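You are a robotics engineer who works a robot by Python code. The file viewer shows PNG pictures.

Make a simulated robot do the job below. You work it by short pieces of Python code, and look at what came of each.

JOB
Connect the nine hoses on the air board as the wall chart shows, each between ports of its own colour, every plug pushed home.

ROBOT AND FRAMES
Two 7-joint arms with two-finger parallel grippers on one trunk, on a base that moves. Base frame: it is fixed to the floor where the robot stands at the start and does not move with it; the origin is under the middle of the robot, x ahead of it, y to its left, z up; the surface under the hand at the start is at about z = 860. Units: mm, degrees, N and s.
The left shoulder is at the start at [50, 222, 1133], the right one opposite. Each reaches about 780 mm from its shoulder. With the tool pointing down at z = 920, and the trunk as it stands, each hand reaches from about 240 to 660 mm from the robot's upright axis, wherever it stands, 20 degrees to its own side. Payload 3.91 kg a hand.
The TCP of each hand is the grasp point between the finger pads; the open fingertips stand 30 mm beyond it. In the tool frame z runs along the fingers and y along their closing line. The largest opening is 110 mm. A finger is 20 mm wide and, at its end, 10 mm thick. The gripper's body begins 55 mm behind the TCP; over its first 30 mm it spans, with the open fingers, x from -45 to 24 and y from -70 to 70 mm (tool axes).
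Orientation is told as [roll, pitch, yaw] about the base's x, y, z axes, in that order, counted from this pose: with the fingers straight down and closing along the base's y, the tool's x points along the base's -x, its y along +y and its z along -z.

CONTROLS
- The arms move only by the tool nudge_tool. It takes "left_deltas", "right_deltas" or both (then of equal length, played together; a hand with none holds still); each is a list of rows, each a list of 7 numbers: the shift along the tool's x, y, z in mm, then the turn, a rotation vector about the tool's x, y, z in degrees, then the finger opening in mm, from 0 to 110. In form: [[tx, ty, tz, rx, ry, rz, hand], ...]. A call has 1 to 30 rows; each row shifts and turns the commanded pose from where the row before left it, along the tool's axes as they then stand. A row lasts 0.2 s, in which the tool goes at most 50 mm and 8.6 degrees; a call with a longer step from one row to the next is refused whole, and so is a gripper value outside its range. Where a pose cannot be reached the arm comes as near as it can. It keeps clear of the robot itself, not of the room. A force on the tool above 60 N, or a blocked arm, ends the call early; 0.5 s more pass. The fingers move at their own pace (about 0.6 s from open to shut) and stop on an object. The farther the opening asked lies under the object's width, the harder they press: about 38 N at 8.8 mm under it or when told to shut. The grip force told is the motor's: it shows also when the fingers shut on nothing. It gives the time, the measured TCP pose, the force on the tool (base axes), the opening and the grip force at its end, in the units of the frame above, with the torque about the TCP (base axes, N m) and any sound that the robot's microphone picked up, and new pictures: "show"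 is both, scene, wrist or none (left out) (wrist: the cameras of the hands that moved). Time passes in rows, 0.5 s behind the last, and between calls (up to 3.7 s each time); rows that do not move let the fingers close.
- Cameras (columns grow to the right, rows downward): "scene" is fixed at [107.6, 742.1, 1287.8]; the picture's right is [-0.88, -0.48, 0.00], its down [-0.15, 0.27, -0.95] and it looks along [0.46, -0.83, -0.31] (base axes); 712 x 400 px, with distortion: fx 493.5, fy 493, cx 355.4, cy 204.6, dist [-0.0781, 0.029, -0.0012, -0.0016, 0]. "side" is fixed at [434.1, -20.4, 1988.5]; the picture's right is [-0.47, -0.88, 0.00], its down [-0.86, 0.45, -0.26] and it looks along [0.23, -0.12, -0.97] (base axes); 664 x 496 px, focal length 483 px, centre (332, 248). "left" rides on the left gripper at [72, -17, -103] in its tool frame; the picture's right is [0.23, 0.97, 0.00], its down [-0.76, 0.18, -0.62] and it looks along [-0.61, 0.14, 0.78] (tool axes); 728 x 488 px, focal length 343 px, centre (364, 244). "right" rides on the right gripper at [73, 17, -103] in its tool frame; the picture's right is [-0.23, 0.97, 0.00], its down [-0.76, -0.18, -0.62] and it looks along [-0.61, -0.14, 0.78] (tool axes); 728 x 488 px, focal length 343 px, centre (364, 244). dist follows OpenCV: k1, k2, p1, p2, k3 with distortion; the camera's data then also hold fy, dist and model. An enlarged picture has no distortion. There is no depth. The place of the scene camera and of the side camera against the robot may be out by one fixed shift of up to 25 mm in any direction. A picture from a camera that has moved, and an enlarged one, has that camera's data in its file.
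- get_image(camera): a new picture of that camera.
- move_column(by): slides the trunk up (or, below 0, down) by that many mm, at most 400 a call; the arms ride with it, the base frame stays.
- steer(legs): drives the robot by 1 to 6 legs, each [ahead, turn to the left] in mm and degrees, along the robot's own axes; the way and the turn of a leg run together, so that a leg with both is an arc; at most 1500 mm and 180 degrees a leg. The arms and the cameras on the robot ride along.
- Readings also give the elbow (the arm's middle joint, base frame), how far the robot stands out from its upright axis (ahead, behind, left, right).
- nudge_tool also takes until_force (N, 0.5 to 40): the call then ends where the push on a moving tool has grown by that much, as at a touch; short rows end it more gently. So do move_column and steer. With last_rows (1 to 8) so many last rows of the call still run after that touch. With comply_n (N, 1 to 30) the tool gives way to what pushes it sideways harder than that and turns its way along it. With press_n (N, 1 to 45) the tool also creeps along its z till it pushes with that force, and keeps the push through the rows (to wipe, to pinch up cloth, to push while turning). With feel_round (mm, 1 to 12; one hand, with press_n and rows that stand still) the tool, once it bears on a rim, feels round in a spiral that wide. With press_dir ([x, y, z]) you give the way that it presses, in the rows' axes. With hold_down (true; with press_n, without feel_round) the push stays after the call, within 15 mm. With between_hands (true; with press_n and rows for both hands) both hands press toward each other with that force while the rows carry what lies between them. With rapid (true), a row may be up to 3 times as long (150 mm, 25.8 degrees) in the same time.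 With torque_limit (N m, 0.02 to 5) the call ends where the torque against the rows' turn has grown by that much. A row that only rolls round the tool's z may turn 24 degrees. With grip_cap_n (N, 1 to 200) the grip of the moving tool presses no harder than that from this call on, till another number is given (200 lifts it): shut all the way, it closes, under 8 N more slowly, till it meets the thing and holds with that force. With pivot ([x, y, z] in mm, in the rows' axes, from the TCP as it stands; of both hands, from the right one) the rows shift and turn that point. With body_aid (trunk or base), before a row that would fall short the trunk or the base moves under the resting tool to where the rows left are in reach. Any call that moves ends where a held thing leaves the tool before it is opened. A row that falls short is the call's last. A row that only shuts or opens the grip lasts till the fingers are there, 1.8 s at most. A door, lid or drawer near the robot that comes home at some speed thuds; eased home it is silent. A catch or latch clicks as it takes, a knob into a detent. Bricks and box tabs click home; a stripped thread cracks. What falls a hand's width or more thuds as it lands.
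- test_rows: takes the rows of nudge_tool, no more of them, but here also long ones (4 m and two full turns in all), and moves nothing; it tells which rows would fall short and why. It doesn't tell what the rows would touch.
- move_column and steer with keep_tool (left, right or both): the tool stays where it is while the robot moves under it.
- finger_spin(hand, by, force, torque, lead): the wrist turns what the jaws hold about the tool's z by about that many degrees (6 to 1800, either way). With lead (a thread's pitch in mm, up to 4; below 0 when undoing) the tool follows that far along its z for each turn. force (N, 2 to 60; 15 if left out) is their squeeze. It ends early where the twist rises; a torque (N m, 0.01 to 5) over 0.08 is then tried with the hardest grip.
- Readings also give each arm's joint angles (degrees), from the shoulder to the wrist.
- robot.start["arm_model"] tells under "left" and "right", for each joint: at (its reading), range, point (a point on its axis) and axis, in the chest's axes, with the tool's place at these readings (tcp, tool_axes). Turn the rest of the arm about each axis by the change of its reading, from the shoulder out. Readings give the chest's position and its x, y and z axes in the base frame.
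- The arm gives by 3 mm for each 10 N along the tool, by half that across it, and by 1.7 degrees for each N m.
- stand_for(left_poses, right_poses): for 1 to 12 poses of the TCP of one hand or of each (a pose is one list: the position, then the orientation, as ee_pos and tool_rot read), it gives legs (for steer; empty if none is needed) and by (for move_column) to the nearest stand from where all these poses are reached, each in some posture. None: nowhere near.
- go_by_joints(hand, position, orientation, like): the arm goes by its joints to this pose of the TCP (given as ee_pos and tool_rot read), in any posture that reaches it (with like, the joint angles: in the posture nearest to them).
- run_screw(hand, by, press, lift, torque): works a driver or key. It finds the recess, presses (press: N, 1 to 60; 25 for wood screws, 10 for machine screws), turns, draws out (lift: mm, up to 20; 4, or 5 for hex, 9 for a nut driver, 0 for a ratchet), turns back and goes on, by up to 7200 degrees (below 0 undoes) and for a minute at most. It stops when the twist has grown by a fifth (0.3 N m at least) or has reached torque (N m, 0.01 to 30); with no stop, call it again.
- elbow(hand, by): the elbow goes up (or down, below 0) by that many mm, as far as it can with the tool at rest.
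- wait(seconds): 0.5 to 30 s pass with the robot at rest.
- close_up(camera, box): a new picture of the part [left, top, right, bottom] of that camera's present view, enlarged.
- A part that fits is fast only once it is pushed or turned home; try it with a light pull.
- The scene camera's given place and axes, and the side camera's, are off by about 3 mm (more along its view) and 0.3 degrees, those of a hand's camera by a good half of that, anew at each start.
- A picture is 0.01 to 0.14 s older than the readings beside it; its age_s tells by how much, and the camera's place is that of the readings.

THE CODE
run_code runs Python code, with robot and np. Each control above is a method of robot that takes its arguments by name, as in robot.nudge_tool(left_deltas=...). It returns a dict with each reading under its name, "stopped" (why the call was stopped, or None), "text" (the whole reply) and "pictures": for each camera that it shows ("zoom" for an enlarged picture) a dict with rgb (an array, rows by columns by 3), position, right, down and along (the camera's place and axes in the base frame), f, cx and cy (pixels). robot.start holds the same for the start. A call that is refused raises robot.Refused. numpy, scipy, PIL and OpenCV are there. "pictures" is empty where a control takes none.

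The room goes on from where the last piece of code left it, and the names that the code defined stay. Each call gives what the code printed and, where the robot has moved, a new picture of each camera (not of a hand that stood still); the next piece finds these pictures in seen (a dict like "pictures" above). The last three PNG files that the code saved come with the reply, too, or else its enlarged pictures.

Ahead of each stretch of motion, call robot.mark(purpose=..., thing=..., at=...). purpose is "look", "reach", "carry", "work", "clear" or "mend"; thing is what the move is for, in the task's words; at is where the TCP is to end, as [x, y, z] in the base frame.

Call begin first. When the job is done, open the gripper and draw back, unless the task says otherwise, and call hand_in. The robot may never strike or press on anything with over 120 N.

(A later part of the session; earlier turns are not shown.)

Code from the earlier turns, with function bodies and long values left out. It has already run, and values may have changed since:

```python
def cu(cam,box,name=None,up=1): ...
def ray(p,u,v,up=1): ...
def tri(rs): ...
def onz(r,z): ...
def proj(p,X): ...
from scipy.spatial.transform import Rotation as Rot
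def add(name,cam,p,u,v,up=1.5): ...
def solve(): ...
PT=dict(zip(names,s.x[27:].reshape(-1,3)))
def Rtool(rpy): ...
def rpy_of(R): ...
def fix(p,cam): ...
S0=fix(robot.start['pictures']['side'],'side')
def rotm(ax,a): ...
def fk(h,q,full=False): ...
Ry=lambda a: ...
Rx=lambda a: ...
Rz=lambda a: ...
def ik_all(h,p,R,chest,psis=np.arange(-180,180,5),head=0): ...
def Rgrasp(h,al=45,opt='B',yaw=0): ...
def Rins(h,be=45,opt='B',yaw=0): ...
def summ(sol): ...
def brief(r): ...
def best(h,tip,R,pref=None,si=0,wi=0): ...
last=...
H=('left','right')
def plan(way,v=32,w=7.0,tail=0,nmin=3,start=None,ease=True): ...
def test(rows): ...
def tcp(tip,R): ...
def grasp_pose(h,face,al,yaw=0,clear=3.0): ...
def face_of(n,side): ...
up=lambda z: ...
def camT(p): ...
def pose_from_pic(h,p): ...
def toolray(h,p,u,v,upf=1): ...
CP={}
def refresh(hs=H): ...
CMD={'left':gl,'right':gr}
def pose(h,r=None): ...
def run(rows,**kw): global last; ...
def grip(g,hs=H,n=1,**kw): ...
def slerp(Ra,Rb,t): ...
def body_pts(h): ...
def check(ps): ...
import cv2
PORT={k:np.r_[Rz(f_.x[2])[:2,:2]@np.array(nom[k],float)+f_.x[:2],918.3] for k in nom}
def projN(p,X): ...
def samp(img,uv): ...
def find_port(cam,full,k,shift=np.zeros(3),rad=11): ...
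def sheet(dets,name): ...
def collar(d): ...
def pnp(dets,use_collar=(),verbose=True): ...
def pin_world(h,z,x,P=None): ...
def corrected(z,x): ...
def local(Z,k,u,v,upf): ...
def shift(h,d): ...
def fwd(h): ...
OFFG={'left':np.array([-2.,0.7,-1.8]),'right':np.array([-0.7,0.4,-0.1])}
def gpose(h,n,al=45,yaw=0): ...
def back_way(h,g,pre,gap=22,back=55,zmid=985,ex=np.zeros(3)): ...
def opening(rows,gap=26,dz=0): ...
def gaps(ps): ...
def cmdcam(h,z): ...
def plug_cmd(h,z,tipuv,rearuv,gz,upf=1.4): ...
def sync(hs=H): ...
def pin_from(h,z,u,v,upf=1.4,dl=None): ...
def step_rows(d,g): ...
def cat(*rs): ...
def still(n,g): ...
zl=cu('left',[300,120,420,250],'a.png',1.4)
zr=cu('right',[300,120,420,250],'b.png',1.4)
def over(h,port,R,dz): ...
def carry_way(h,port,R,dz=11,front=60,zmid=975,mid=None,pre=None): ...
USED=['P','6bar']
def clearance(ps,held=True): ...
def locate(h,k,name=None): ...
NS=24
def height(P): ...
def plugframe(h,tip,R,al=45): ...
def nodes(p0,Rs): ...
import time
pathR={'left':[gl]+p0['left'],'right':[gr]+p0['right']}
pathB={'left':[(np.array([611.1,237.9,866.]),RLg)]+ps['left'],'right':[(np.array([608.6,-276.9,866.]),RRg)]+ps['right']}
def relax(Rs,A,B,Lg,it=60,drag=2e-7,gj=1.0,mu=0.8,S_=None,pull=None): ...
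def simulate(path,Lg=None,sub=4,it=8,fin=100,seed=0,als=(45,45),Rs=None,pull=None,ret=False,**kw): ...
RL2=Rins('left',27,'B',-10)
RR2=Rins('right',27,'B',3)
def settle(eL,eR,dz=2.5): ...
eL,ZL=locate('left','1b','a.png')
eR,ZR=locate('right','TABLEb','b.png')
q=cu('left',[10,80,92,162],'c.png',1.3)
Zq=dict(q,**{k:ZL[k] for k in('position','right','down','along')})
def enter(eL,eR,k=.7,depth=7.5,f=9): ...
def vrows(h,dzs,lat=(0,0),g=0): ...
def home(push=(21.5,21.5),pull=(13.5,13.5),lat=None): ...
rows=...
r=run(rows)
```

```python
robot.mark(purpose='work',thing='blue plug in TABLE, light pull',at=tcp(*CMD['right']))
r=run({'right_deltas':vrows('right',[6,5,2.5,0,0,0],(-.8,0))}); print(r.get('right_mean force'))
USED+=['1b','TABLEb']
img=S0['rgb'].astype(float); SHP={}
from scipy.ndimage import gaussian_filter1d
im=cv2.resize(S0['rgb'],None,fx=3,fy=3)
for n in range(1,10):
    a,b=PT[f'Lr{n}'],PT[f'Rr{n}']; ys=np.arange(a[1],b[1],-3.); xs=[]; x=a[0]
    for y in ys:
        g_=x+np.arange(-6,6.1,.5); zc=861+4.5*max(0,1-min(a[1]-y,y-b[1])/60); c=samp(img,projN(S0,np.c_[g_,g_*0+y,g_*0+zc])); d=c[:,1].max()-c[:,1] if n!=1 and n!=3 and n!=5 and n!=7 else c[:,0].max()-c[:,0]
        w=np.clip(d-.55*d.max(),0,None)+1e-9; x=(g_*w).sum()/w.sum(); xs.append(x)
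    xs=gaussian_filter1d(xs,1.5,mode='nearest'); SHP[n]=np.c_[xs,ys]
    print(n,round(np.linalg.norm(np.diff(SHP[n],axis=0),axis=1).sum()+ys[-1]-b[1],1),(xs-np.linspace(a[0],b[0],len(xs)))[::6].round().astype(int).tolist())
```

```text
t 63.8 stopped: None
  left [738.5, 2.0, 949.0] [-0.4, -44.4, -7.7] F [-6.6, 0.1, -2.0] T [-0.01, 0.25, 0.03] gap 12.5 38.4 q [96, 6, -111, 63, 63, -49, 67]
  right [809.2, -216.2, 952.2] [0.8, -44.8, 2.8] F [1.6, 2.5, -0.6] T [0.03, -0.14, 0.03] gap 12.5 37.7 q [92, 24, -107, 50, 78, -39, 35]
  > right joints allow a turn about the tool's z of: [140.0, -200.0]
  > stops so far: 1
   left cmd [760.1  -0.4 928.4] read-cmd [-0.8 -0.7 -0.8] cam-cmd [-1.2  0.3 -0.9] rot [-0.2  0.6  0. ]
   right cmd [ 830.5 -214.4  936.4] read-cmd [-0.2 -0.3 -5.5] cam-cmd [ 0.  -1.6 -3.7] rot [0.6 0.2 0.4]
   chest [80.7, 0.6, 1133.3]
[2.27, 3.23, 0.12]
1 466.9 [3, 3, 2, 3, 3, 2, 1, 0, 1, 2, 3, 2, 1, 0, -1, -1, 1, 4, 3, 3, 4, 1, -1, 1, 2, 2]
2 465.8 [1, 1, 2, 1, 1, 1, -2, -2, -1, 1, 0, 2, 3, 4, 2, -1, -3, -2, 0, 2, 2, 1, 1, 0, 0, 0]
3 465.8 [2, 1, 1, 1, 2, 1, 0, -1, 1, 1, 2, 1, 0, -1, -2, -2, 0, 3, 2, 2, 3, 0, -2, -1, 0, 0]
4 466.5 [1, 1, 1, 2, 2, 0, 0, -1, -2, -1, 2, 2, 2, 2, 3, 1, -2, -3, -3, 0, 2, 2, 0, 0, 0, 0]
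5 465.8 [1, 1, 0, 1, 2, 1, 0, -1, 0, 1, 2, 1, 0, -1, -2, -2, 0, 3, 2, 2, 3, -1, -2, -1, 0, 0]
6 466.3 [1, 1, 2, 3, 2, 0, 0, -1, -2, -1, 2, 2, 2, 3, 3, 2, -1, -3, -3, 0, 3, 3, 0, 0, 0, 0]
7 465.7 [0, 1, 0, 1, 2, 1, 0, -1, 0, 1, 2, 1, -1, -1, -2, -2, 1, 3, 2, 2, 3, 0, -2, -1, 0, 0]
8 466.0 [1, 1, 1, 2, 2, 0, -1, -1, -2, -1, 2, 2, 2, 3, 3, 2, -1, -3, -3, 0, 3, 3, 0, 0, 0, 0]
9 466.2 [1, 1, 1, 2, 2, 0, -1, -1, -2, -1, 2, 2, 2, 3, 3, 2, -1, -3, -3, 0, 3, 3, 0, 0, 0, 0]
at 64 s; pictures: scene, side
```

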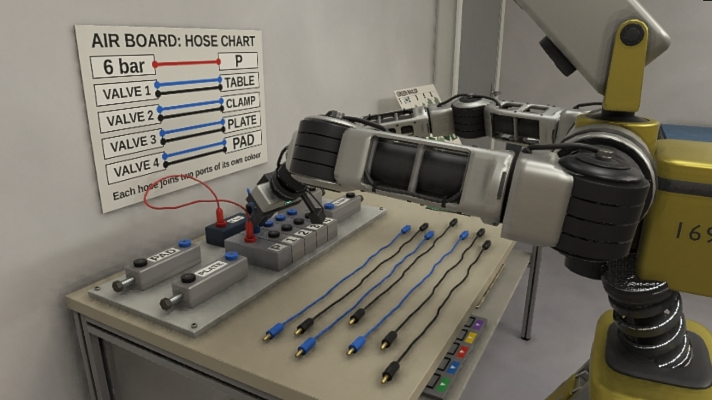

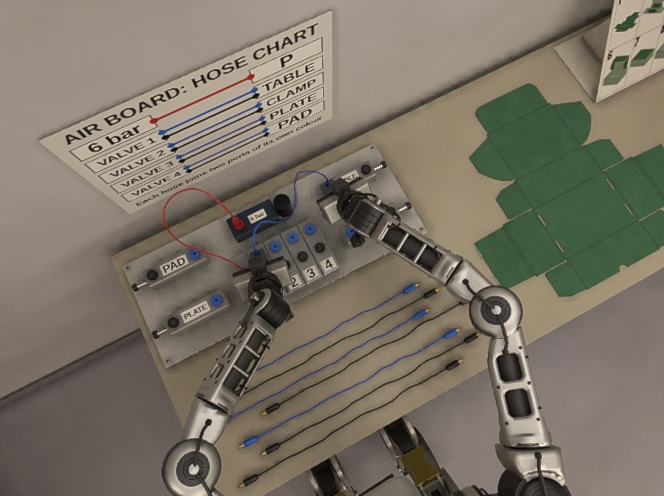

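```python
LH=466.; ls=LH/NS
def relax(Rs,A,B,Lg,it=60,drag=2e-7,gj=1.0,mu=0.8,S_=None,pull=None,kf=0.0,visc=0.0):
    w=ls/Lg**3; kp=1e-3; kc=3e-5; kt=1e-5; idx=np.maximum.outer(np.arange(NS),np.arange(NS)); KF=6.
    if S_ is None: S_={}
    D=np.zeros((NS+1,NS)); D[np.arange(NS),np.arange(NS)]=1; D[np.arange(1,NS+1),np.arange(NS)]=-1; ew=np.ones(NS+1); ew[[0,-1]]=2
    for _ in range(it):
        P=nodes(A[0],Rs); T=Rs[:,:,2]*ls
        Ra=np.concatenate([A[1][None],Rs]); Rb=np.concatenate([Rs,B[1][None]])
        lo=Rot.from_matrix(Ra.transpose(0,2,1)@Rb).as_rotvec()/ls*ew[:,None]; m_=lo*[1,1,gj]; kj=np.ones(NS+1)*max(1,gj)
        if kf>0:
            an=S_.get('pl',np.zeros_like(lo)); e=KF*(lo-an); en=np.linalg.norm(e,axis=1)+1e-12; sc=np.minimum(1,kf/en); e*=sc[:,None]; S_['pl']=lo-e/KF; m_=m_+e; kj=kj+KF*np.where(sc<1,.5,1)
        ph=(Ra@m_[:,:,None])[:,:,0]
        F=np.zeros((NS,3)); F[:,2]-=w; Kn=np.zeros((NS,3,3)); Q=P[1:]
        h0=height(Q); gx=(height(Q+[.5,0,0])-h0)/.5; gy=(height(Q+[0,.5,0])-h0)/.5; n=np.c_[-gx,-gy,np.ones(NS)]; nn=np.linalg.norm(n,axis=1); n/=nn[:,None]; pen=np.clip((h0-Q[:,2])/nn,0,None)
        NN=n[:,:,None]*n[:,None,:]; F+=kc*pen[:,None]*n; Kn+=kc*(pen>0)[:,None,None]*NN
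        an=S_.get('an',Q.copy()); dd=Q-an; dd-=n*(dd*n).sum(1)[:,None]; dn=np.linalg.norm(dd,axis=1)+1e-9; cap=mu*kc*pen/kt; dd*=np.minimum(1,cap/dn)[:,None]; S_['an']=Q-dd
        F-=kt*dd; Kn+=(kt*np.minimum(1,cap/dn))[:,None,None]*(np.eye(3)-NN)
        pw=np.clip(Q[:,0]-951,0,None); F[:,0]-=kc*pw; Kn[:,0,0]+=kc*(pw>0)
        F[-1]+=kp*(B[0]-P[-1]); Kn[-1]+=kp*np.eye(3); Kn+=drag*np.eye(3)
        Fc=np.cumsum(F[::-1],0)[::-1]; tq=np.cross(T,Fc)+ph[1:]-ph[:-1]
        S=np.zeros((NS,3,3)); S[:,0,1]=T[:,2];S[:,0,2]=-T[:,1];S[:,1,0]=-T[:,2];S[:,1,2]=T[:,0];S[:,2,0]=T[:,1];S[:,2,1]=-T[:,0]
        Kc=np.cumsum(Kn[::-1],0)[::-1]
        Hs=(S.transpose(0,2,1)[:,None]@Kc[idx]@S[None]).transpose(0,2,1,3).reshape(3*NS,3*NS)+np.kron(D.T@(D*(kj*ew)[:,None])/ls,np.eye(3))+np.eye(3*NS)*(0.002+min(np.abs((T*Fc).sum(1)).max(),.05))
        d=np.linalg.solve(Hs,tq.ravel()).reshape(NS,3); m=np.abs(d).max(); d*=min(1,.08/m)
        Rs=Rot.from_rotvec(d).as_matrix()@Rs
    return Rs
def simulate(path,Lg=None,sub=4,it=8,fin=100,als=(45,45),**kw):
    A=plugframe('left',*path['left'][0],als[0]); S_={}
    Rs=Rot.from_rotvec(np.c_[np.zeros((NS,2))[:,0],0.05*np.sin(np.arange(NS)*1.25),np.zeros(NS)]).as_matrix(); Rs=A[1]@Rs
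    out=[]; n_=len(path['left'])
    for i in range(1,n_):
        for s_ in np.arange(1,sub+1)/sub:
            E=[plugframe(h,path[h][i-1][0]*(1-s_)+path[h][i][0]*s_,slerp(path[h][i-1][1],path[h][i][1],s_),al) for h,al in zip(H,als)]
            Rs=relax(Rs,*E,Lg,it,S_=S_,**kw)
        out.append(nodes(E[0][0],Rs))
    Rs=relax(Rs,*E,Lg,fin,S_=S_,**kw); out.append(nodes(E[0][0],Rs)); return out
# red loop's far point, from the two fixed cameras
pathB2={h:pathB[h]+[(pathB[h][-1][0]*(1-t)+t*np.array(p),slerp(pathB[h][-1][1],R_,t)) for t in(.3,.6,1,1,1)] for h,p,R_ in(('left',[765,0,1020.],RL2),('right',[797,-212,1020.],RR2))}
t0=time.time()
for Lg in (75,88,100):
  for kf in (0.002,0.005,0.01):
    o=simulate(pathR,Lg,als=(45,35),kf=kf); o2=simulate(pathB2,Lg,kf=kf); n1=len(pathB['left'])-2
    print(Lg,kf,'red high',o[16][NS//2].round(),'end',o[-1][NS//2].round(),'| blue',o2[n1][NS//2].round(),'lifted',o2[-1][NS//2].round(),round(time.time()-t0))
    if time.time()-t0>100: break
```

```text
75 0.002 red high [822.  17. 969.] end [891.  85. 863.] | blue [ 683. -113.  910.] lifted [ 705. -107.  942.] 4
75 0.005 red high [824.  17. 966.] end [888.  75. 862.] | blue [ 706. -116.  907.] lifted [ 824. -102.  914.] 7
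75 0.01 red high [832.  20. 967.] end [892.  85. 856.] | blue [ 713. -116.  906.] lifted [817. -97. 916.] 11
88 0.002 red high [ 869.   30. 1036.] end [903. 118. 906.] | blue [926. -80. 944.] lifted [925. -95. 984.] 15
88 0.005 red high [ 868.   27. 1024.] end [904. 114. 895.] | blue [ 748. -120.  907.] lifted [ 898. -101.  955.] 18
88 0.01 red high [ 876.   29. 1030.] end [907. 120. 898.] | blue [ 740. -121.  906.] lifted [ 830. -104.  933.] 21
100 0.002 red high [ 878.   34. 1118.] end [906. 139. 984.] | blue [ 937.  -73. 1020.] lifted [ 945.  -91. 1047.] 24
100 0.005 red high [ 885.   35. 1102.] end [912. 137. 976.] | blue [929. -79. 959.] lifted [ 933.  -98. 1010.] 29
100 0.01 red high [ 889.   33. 1115.] end [915. 139. 988.] | blue [890. -88. 912.] lifted [ 892. -105.  962.] 32
at 64 s; pictures: none, as the robot has not moved
```

```python
oR=simulate(pathR,102,als=(45,35),kf=0.012)[-1]; print(oR[:14].round().astype(int).tolist())
FAM=((88,.01),(100,.015),(102,.006))
def gpose(h,n,al=45,yaw=0):
    tip,R=grasp_pose(h,face_of(n,'L' if h=='left' else 'R'),al,yaw,clear=5.0); return tip-OFFG[h],R
def report(way,g,fam=FAM,step=3,ys=(45,0,-43,-87,-131)):
    rows,ps=plan(way,start={h:(*g[h],0) for h in H}); pth={h:[g[h]]+ps[h] for h in H}
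    print('rows',len(ps['left']),'gap',min(gaps(ps))); clearance(ps); outs=[]
    for Lg,kf in fam:
        o=simulate(pth,Lg,kf=kf,sub=3,fin=60); outs.append(o)
        print(' ',Lg,kf,[x[NS//2].round().astype(int).tolist() for x in o[2::step]],o[-1][NS//2].round())
    return rows,ps,outs
PIN={'left':np.array([16.9,0,50.]),'right':np.array([17.2,0,49.6])}
OFF={'left':np.array([-3.3,1.2,-1.]),'right':np.array([-4.5,0,-4.5])}
g={h:gpose(h,3) for h in H}
RL=Rins('left',45,'B',-5); RR=Rins('right',45,'B',8)
eL_,eR_=over('left','PADb',RL,9),over('right','4b',RR,9)
def carry2(g,RL,RR,eL_,eR_,xm,zm,span,bm,zp=(20,45),front=60,yw=35):
    way={}; yc=(eL_[1]+eR_[1])/2*.7+(g['left'][0][1]+g['right'][0][1])/2*.3
    for h,R,e,sg,zz in(('left',RL,eL_,1,zp[0]),('right',RR,eR_,-1,zp[1])):
        Rm=Rins(h,bm,'B',yw*sg)@Rz(0); Rm=slerp(g[h][1],Rins(h,bm,'B',0),.7)
        way[h]=[(g[h][0]+[0,-12*sg,35],slerp(g[h][1],Rm,.15),0),(np.array([xm,yc+sg*span/2,zm]),Rm,0),(e+[-front,0,zz],slerp(Rm,R,.85),0),(e+[-8,0,8],R,0),(e,R,0)]
    return way
for xm,zm,span,bm in((580,1000,340,45),(580,1000,340,25),(600,1030,330,25)):
    print(xm,zm,span,bm); rows,ps,outs=report(carry2(g,RL,RR,eL_,eR_,xm,zm,span,bm),g)
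```

```text
[[734, 45, 952], [738, 47, 971], [748, 53, 987], [762, 61, 997], [778, 72, 1002], [794, 83, 1004], [809, 94, 1005], [825, 106, 1006], [841, 117, 1006], [857, 128, 1007], [874, 136, 1008], [893, 141, 1012], [912, 139, 1017], [928, 130, 1023]]
580 1000 340 45
rows 23 gap 84
least clearance of the hand bodies (48, 'right', 0, [513.0, -185.0, 907.0])
  88 0.01 [[545, -25, 857], [580, -19, 862], [629, -13, 896], [680, -6, 934], [754, -7, 959], [835, -21, 973], [909, -22, 975], [933, -20, 959]] [933. -20. 959.]
  100 0.015 [[560, -22, 858], [616, -17, 878], [672, -10, 936], [718, -4, 1003], [778, -6, 1052], [846, -15, 1073], [909, -19, 1074], [930, -20, 1058]] [ 930.  -20. 1058.]
  102 0.006 [[543, -25, 858], [586, -19, 867], [639, -12, 908], [698, -6, 965], [771, -9, 1012], [845, -22, 1037], [913, -26, 1043], [934, -26, 1029]] [ 934.  -26. 1029.]
580 1000 340 25
rows 22 gap 82
least clearance of the hand bodies (49, 'right', 0, [514.0, -184.0, 908.0])
  88 0.01 [[548, -24, 857], [592, -18, 864], [636, -11, 894], [700, -4, 934], [785, -11, 957], [864, -24, 981], [929, -21, 975]] [936. -21. 968.]
  100 0.015 [[565, -21, 857], [628, -15, 882], [677, -8, 925], [732, -3, 982], [809, -10, 1031], [873, -19, 1064], [925, -21, 1060]] [ 932.  -21. 1053.]
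  102 0.006 [[546, -24, 858], [599, -18, 869], [661, -9, 916], [719, -5, 963], [801, -13, 1007], [871, -25, 1042], [926, -26, 1043]] [ 933.  -26. 1036.]
600 1030 330 25
rows 21 gap 82
least clearance of the hand bodies (49, 'right', 0, [514.0, -184.0, 908.0])
  88 0.01 [[549, -24, 857], [602, -18, 876], [668, -10, 925], [732, -4, 964], [814, -15, 977], [887, -27, 986], [937, -22, 967]] [937. -22. 967.]
  100 0.015 [[566, -21, 858], [633, -15, 892], [710, -7, 969], [767, -3, 1030], [834, -12, 1064], [888, -19, 1081], [929, -21, 1062]] [ 929.  -21. 1062.]
  102 0.006 [[546, -24, 858], [611, -17, 883], [685, -9, 943], [751, -4, 997], [828, -17, 1029], [891, -27, 1049], [933, -27, 1036]] [ 933.  -27. 1036.]
at 64 s; pictures: none, as the robot has not moved
```

```python
U=fix(cu('side',[140,160,350,300],'a.png',1.5),'side')
Sd=fix(robot.get_image(camera='side')['pictures']['side'],'side')
print([onz(ray(Sd,u,v),z).round().astype(int).tolist() for u,v,z in((230,262,990),(210,254,1000),(190,249,1000),(172,235,1000),(164,215,1005),(255,232,1000),(262,224,990))])
def carryN(g,wl,wr,RL,RR,bm=32):
    way={}
    for h,R,w,sg in(('left',RL,wl,1),('right',RR,wr,-1)):
        Rm=slerp(g[h][1],Rins(h,bm,'B',0),.75)
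        way[h]=[(g[h][0]+[0,-12*sg,40],slerp(g[h][1],Rm,.17),0)]+[(np.array(p,float),slerp(Rm,R,t),0) for p,t in zip(w,(0,.65,1,1))]
    return way
wl=[(610,140,1075),(715,128,1020),(778,126,968),eL_]; wr=[(600,-185,1085),(700,-142,1070),(752,-133,1010),eR_]
way3=carryN(g,wl,wr,RL,RR); rows,ps,outs=report(way3,g,step=2)
for o in outs:
    print([ (int(np.interp(-20,-x[:,1],x[:,0])),int(np.interp(-20,-x[:,1],x[:,2]))) for x in o[8::2]])
```

```text
[[751, 57, 990], [783, 86, 1000], [813, 119, 1000], [859, 140, 1000], [905, 137, 1005], [783, -18, 1000], [795, -39, 990]]
rows 22 gap 85
least clearance of the hand bodies (48, 'right', 0, [514.0, -185.0, 907.0])
  88 0.01 [[547, -25, 857], [578, -25, 873], [615, -26, 912], [657, -27, 958], [700, -27, 1000], [741, -23, 1029], [808, -18, 1035], [865, -16, 1036], [905, -11, 1013], [932, -21, 977], [936, -24, 970]] [936. -24. 970.]
  100 0.015 [[566, -23, 858], [610, -23, 888], [655, -24, 942], [700, -25, 1006], [738, -24, 1067], [769, -21, 1106], [824, -11, 1127], [866, -1, 1131], [895, 2, 1107], [922, -18, 1075], [926, -24, 1067]] [ 926.  -24. 1067.]
  102 0.006 [[545, -25, 858], [585, -25, 878], [630, -26, 924], [676, -27, 979], [720, -26, 1032], [758, -23, 1072], [820, -15, 1091], [868, -8, 1098], [901, -4, 1078], [927, -23, 1049], [930, -28, 1043]] [ 930.  -28. 1043.]
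[(660, 972), (699, 1014), (739, 1040), (807, 1041), (863, 1037), (904, 1013), (936, 985), (941, 981)]
[(697, 1014), (733, 1072), (764, 1109), (820, 1125), (865, 1126), (894, 1103), (924, 1073), (928, 1067)]
[(676, 992), (716, 1043), (752, 1079), (816, 1092), (865, 1095), (899, 1074), (926, 1049), (930, 1046)]
at 64 s; pictures: a.png
```

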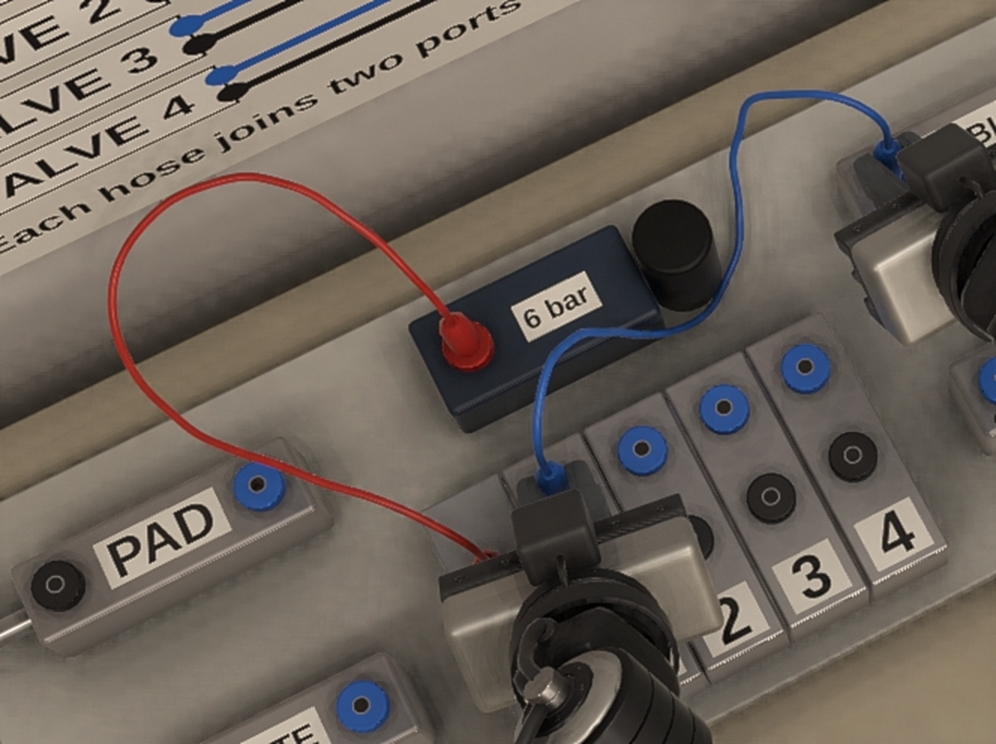

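```python
OFFG={'left':np.array([-0.6,-0.6,0.]),'right':np.array([-1.2,0.2,-1.3])}
def go_next(n,thing,done,pre=15,back=75,gap=24,pull=None,dx=1.0,mids=None,zmid=985):
    g={h:gpose(h,n) for h in H}; way={}; start={}; head={}
    for h in H:
        u=0 if pull is None else pull[h]
        head[h+'_deltas']=(vrows(h,[u,0]) if pull else [])+[[0,0,0,0,0,0,26]]
        tip,R=CMD[h]; tip=tip+up(u); start[h]=(tip,R,26)
        w1=tip-R[:,2]*back; end=g[h][0]+[dx,0,pre]; mid=w1*.42+end*.58; mid[2]=zmid
        if mids and h in mids: mid=np.array(mids[h],float)
        way[h]=[(w1,R,26),(mid,slerp(R,g[h][1],.6),gap),(end+up(25),g[h][1],gap),(end,g[h][1],gap)]
    rows,ps=plan(way,start=start,w=7.6); clearance(ps); print('gaps',min(gaps(ps)))
    t_=test(cat(head,rows))
    if 'every row' not in t_['text']: return g,None
    robot.mark(purpose='clear',thing=done,at=tcp(*way['left'][0][:2]))
    robot.mark(purpose='reach',thing=thing,at=tcp(*g['left']))
    r=run(cat(head,rows))
    global zl,zr
    zl=cu('left',[270,130,450,290],'a.png',1.4); zr=cu('right',[270,130,450,290],'b.png',1.4); cu('side',[130,140,400,330],'c.png',1.5)
    return g,r
g,r=go_next(3,'blue hose for valve 4 and PAD','blue hose of valve 1',pull={'left':0,'right':3.5})
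```

```text
least clearance of the hand bodies (51, 'left', 20, [563.0, 137.0, 910.0])
gaps 81
TEST 24 rows: every row is in reach
t 69.3 stopped: None
  left [538.9, 207.0, 902.5] [-0.4, 44.8, -90.1] F [-0.9, 0.2, 0.5] T [0.02, 0.0, -0.04] gap 24.7 0.0 q [103, 16, -127, 89, 88, -99, -22]
  right [536.5, -261.2, 901.8] [0.6, 44.5, 90.4] F [-0.7, -0.9, 0.2] T [-0.01, 0.0, 0.0] gap 24.7 0.1 q [104, 24, -128, 94, 83, -98, -24]
  > left joints allow a turn about the tool's z of: [150.0, -190.0]
  > right joints allow a turn about the tool's z of: [200.0, -140.0]
  > stops so far: 1
   left cmd [537.7 229.2 881.4] read-cmd [ 1.  -1.  -0.2] cam-cmd [ 2.9 -1.6  0.4] rot [-0.2  0.3  0.2]
   right cmd [ 537.7 -279.3  882.7] read-cmd [-1.4 -2.9 -2.3] cam-cmd [ 0.4 -2.8 -2.8] rot [ 0.5  0.4 -0. ]
   chest [80.3, -0.3, 1135.0]
at 69 s; pictures: scene, right, left, side, a.png, b.png, c.png
```

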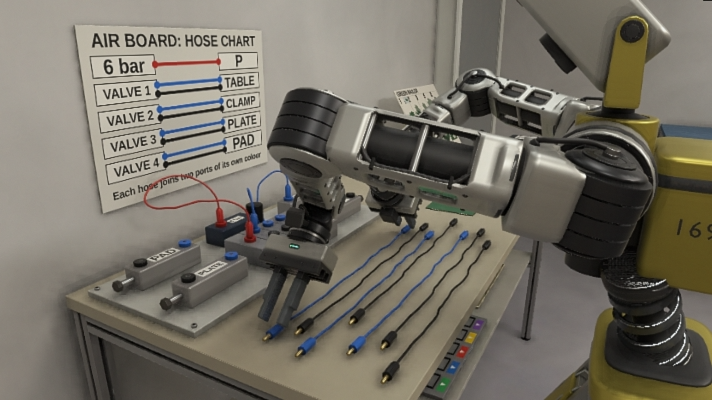

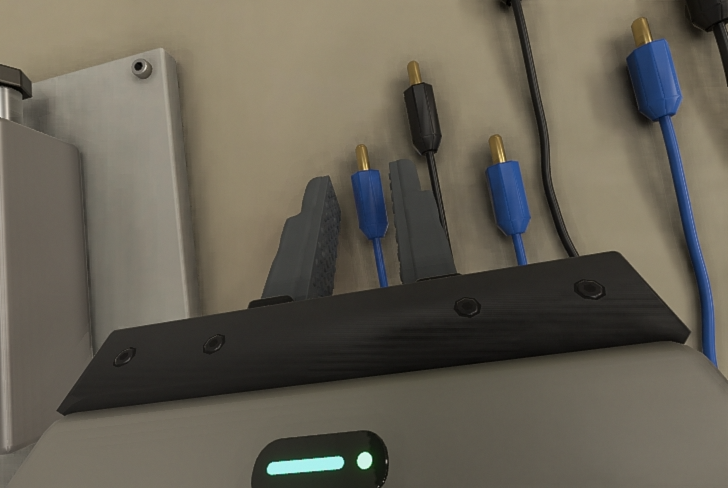

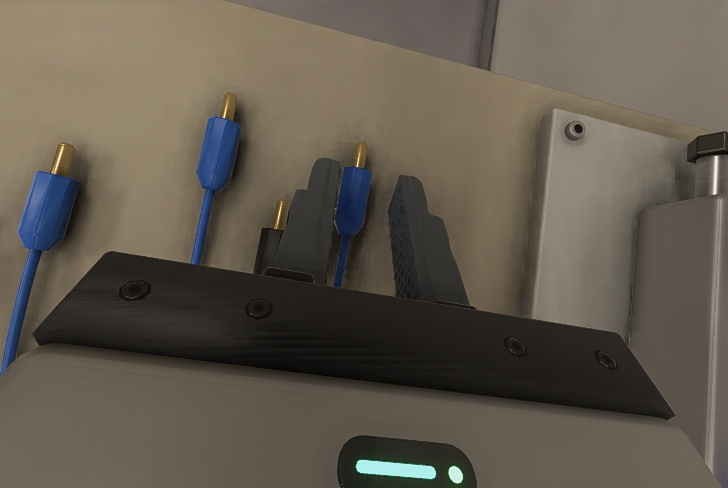

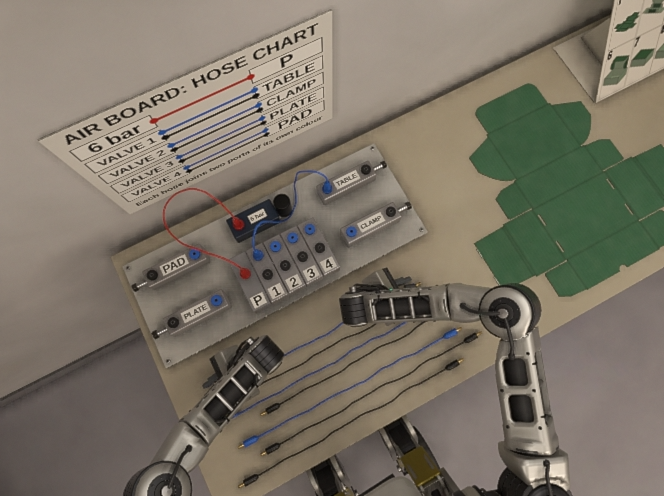

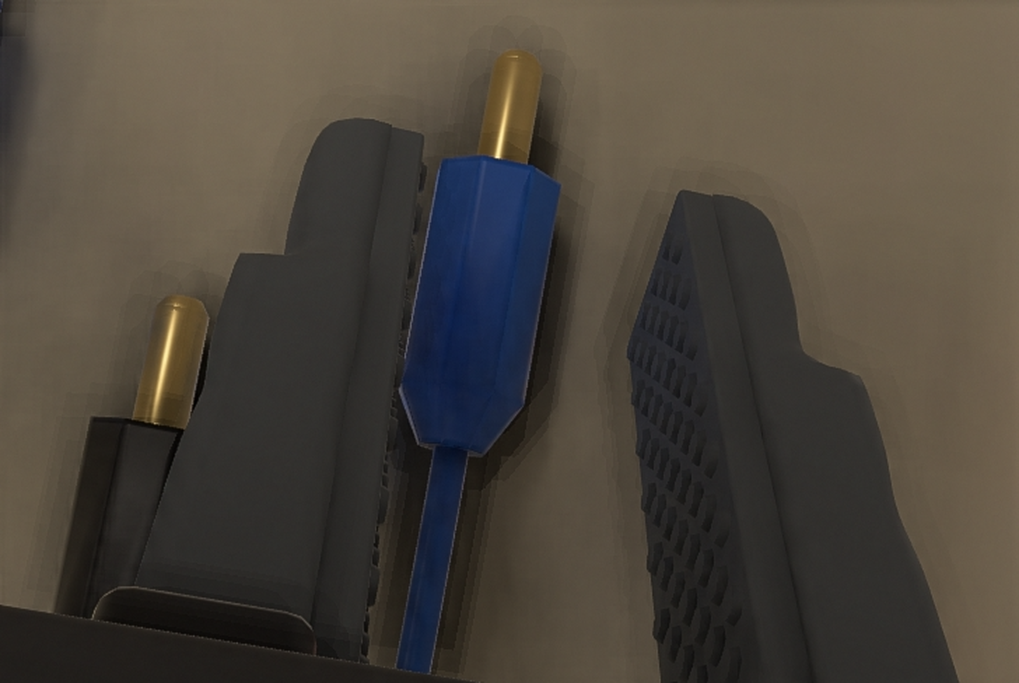

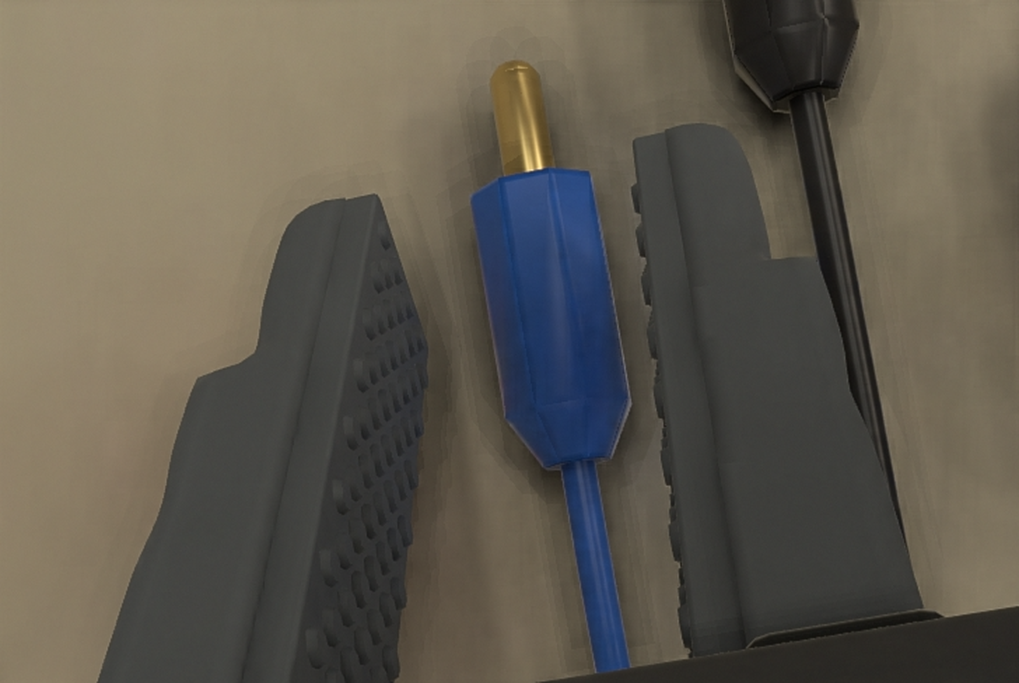

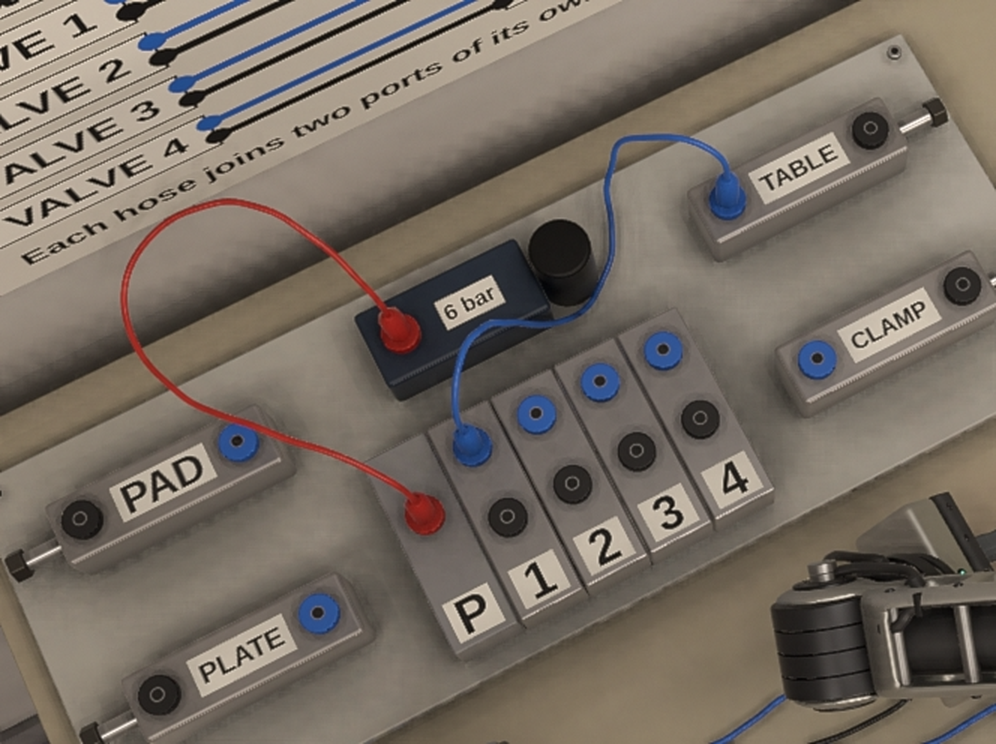

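```python
ZC={'left':867.7,'right':867.2}  # tip height, as read, when the fingers touch the table
LT=26.2
def readtip(h):
    Rm=Rtool(last[h+'_tool_rot']); return ((np.array(last[h+'_ee_pos'])+30*Rm[:,2])+CP[h][0])/2
def descend(uv,dx=0.6,press=0.9,gap=23):
    way={}
    for h,z in(('left',zl),('right',zr)):
        gz=CMD[h][0][2]-(readtip(h)[2]-ZC[h]); face,yaw=plug_cmd(h,z,*uv[h],gz); yaw=float(np.clip(yaw,-3,3))*.6
        a=Rz(yaw)@np.array([0,1. if h=='left' else -1.,0]); tip=face-a*(LT-14)+[dx,0,0]; tip[2]=gz-press; R=Rgrasp(h,45,'B',yaw)
        way[h]=[(tip+up((CMD[h][0][2]-tip[2])*.6),R,gap),(tip,R,gap)]; print('  ->',tip-CMD[h][0])
    rows,ps=plan(way,v=6); return rows
def held():
    global zl,zr
    zl=cu('left',[300,110,420,240],'a.png',1.4); zr=cu('right',[300,110,420,240],'b.png',1.4)
rows=descend({'left':((520,51),(452,447)),'right':((513,60),(579,461))})
r=run(cat(rows,still(1,23),still(1,0))); held()
```

```text
left face [534.5 242.9 865.4] yaw -0.0 len 46.9
  -> [ -2.6   1.5 -14.7]
right face [ 537.2 -292.6  868. ] yaw -0.3 len 47.4
  -> [  0.1  -1.1 -13.8]
t 71.0 stopped: None
  left [535.3, 207.9, 888.4] [-0.3, 44.9, -90.0] F [0.6, 0.3, -0.2] T [0.01, 0.0, 0.02] gap 12.6 37.2 q [101, 16, -128, 89, 87, -98, -20]
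  right [536.6, -260.2, 888.5] [0.5, 44.6, 90.3] F [-0.3, -0.4, 2.5] T [-0.03, -0.02, -0.02] gap 12.8 38.0 q [102, 24, -129, 93, 82, -97, -24]
  > left joints allow a turn about the tool's z of: [150.0, -190.0]
  > right joints allow a turn about the tool's z of: [200.0, -140.0]
  > stops so far: 1
   left cmd [535.1 230.7 866.7] read-cmd [ 0.1 -1.6  0.5] cam-cmd [ 0.5 -2.3  0.9] rot [-0.1  0.2  0.2]
   right cmd [ 537.8 -280.4  868.8] read-cmd [-1.3 -0.9 -1.7] cam-cmd [-1.9 -0.1 -2.4] rot [0.4 0.4 0.1]
   chest [80.2, -0.2, 1135.0]
at 71 s; pictures: scene, right, left, side, a.png, b.png
```

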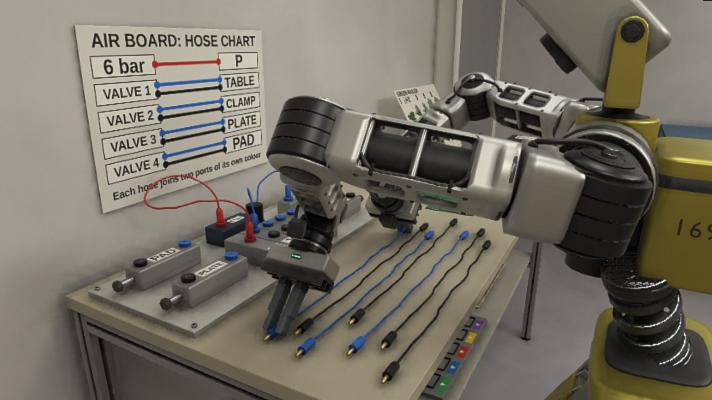

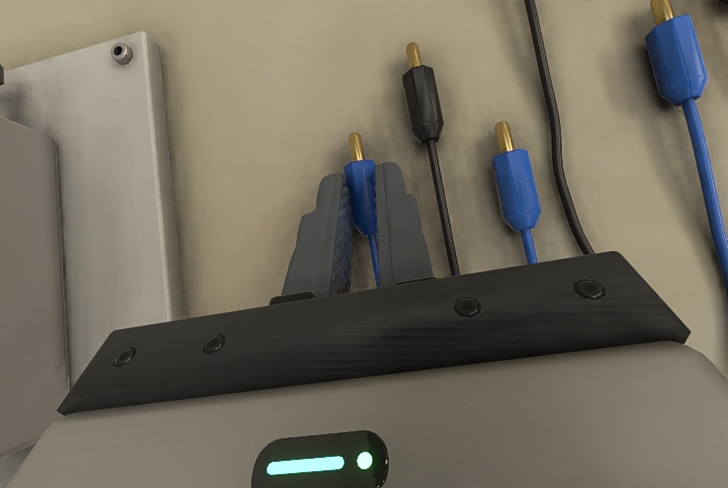

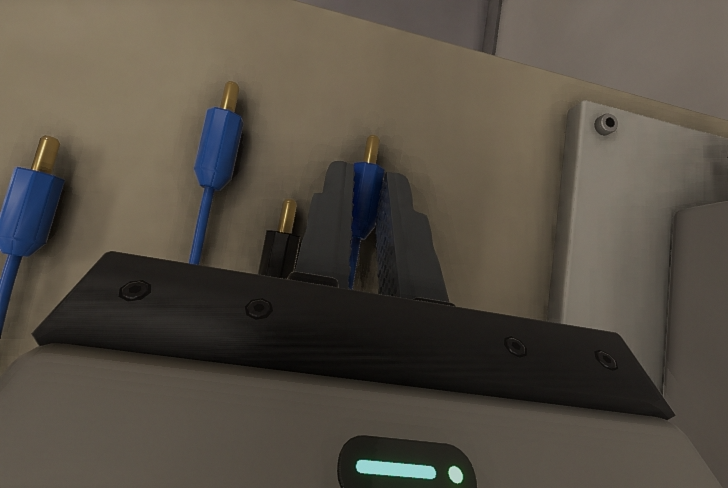

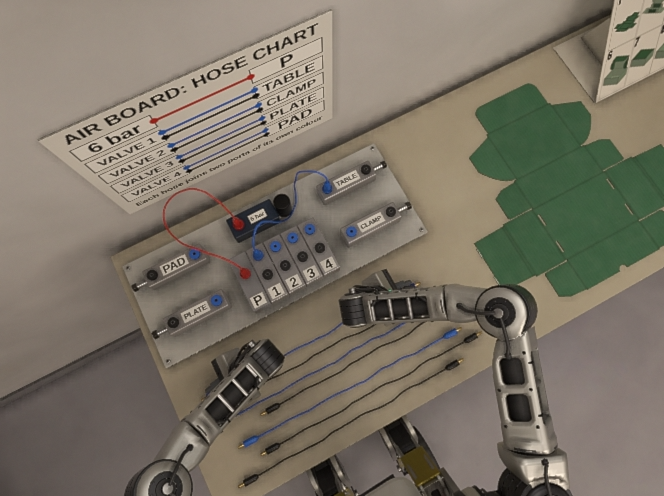

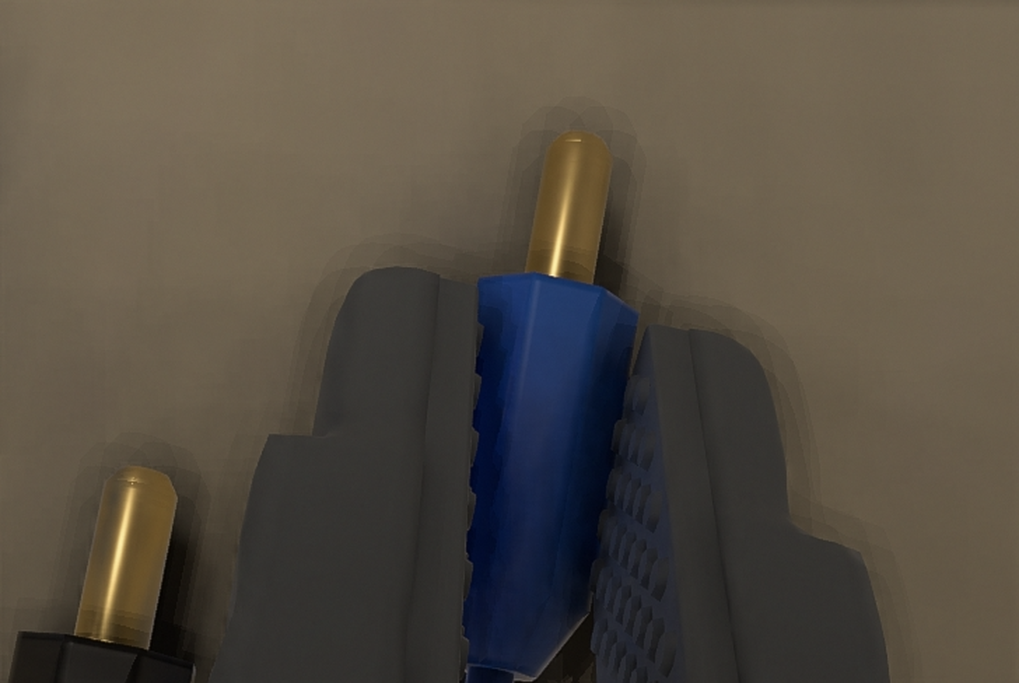

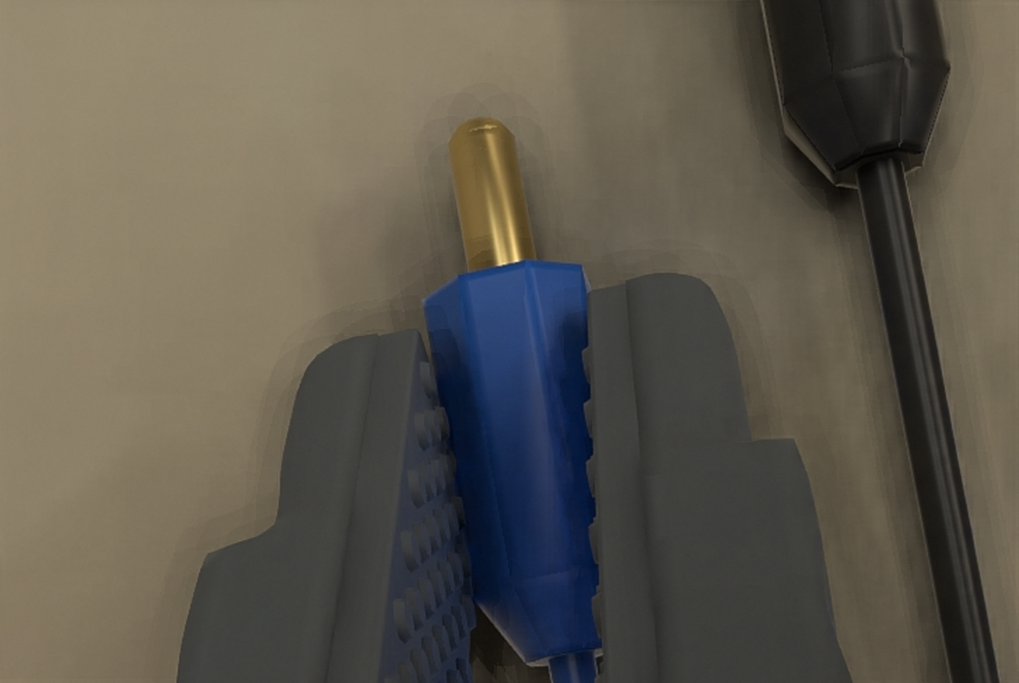

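```python
def setpins(l,r_):
    for h,z,uv in(('left',zl,l),('right',zr,r_)):
        PIN[h],L=pin_from(h,z,*uv); print(h,PIN[h],L)
setpins((580,130),(480,117))
RL=Rins('left',45,'B',-18); RR=Rins('right',45,'B',8)
eL_,eR_=over('left','PADb',RL,9),over('right','4b',RR,9)
wl=[(610,145,1075),(712,150,1020),(778,141,968),eL_]; wr=[(600,-185,1085),(700,-142,1070),(752,-133,1010),eR_]
way3=carryN(dict(CMD),wl,wr,RL,RR)
rows,ps=plan({h:way3[h][:3] for h in H},w=7.6); print(min(gaps(ps))); t_=test(rows)
if 'every row' in t_['text']:
    robot.mark(purpose='carry',thing='blue hose to valve 4 and PAD',at=tcp(eL_,RL)); r=run(rows)
    cu('side',[130,120,400,330],'a.png',1.5); cu('scene',[130,90,370,280],'b.png',1.4)
```

```text
left [16.9 -0.  50.1] 26.16
right [18.5 -0.  50.9] 27.82
89
TEST 17 rows: every row is in reach
t 74.9 stopped: None
  left [696.6, 155.2, 1043.8] [4.8, -34.3, -20.7] F [0.4, 0.1, -0.2] T [0.0, -0.02, 0.01] gap 12.6 38.3 q [109, 34, -106, 82, 84, -59, 34]
  right [684.9, -147.3, 1091.9] [-5.2, -34.3, 14.8] F [0.3, 0.3, 0.6] T [0.01, -0.01, 0.0] gap 12.7 37.7 q [115, 31, -106, 83, 86, -65, 41]
  > left joints allow a turn about the tool's z of: [200.0, -140.0]
  > right joints allow a turn about the tool's z of: [130.0, -210.0]
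  > stops so far: 1
   left cmd [ 712.  150. 1020.] read-cmd [ 1.2  1.6 -0.9] cam-cmd [-0.2  0.7 -0.1] rot [-0.3  0.2  0.3]
   right cmd [ 700. -142. 1070.] read-cmd [ 1.9 -3.6 -2.8] cam-cmd [ 2.2 -2.9 -1.8] rot [0.6 0.5 0.2]
   chest [79.4, 0.5, 1134.4]
at 75 s; pictures: scene, right, left, side, a.png, b.png
```

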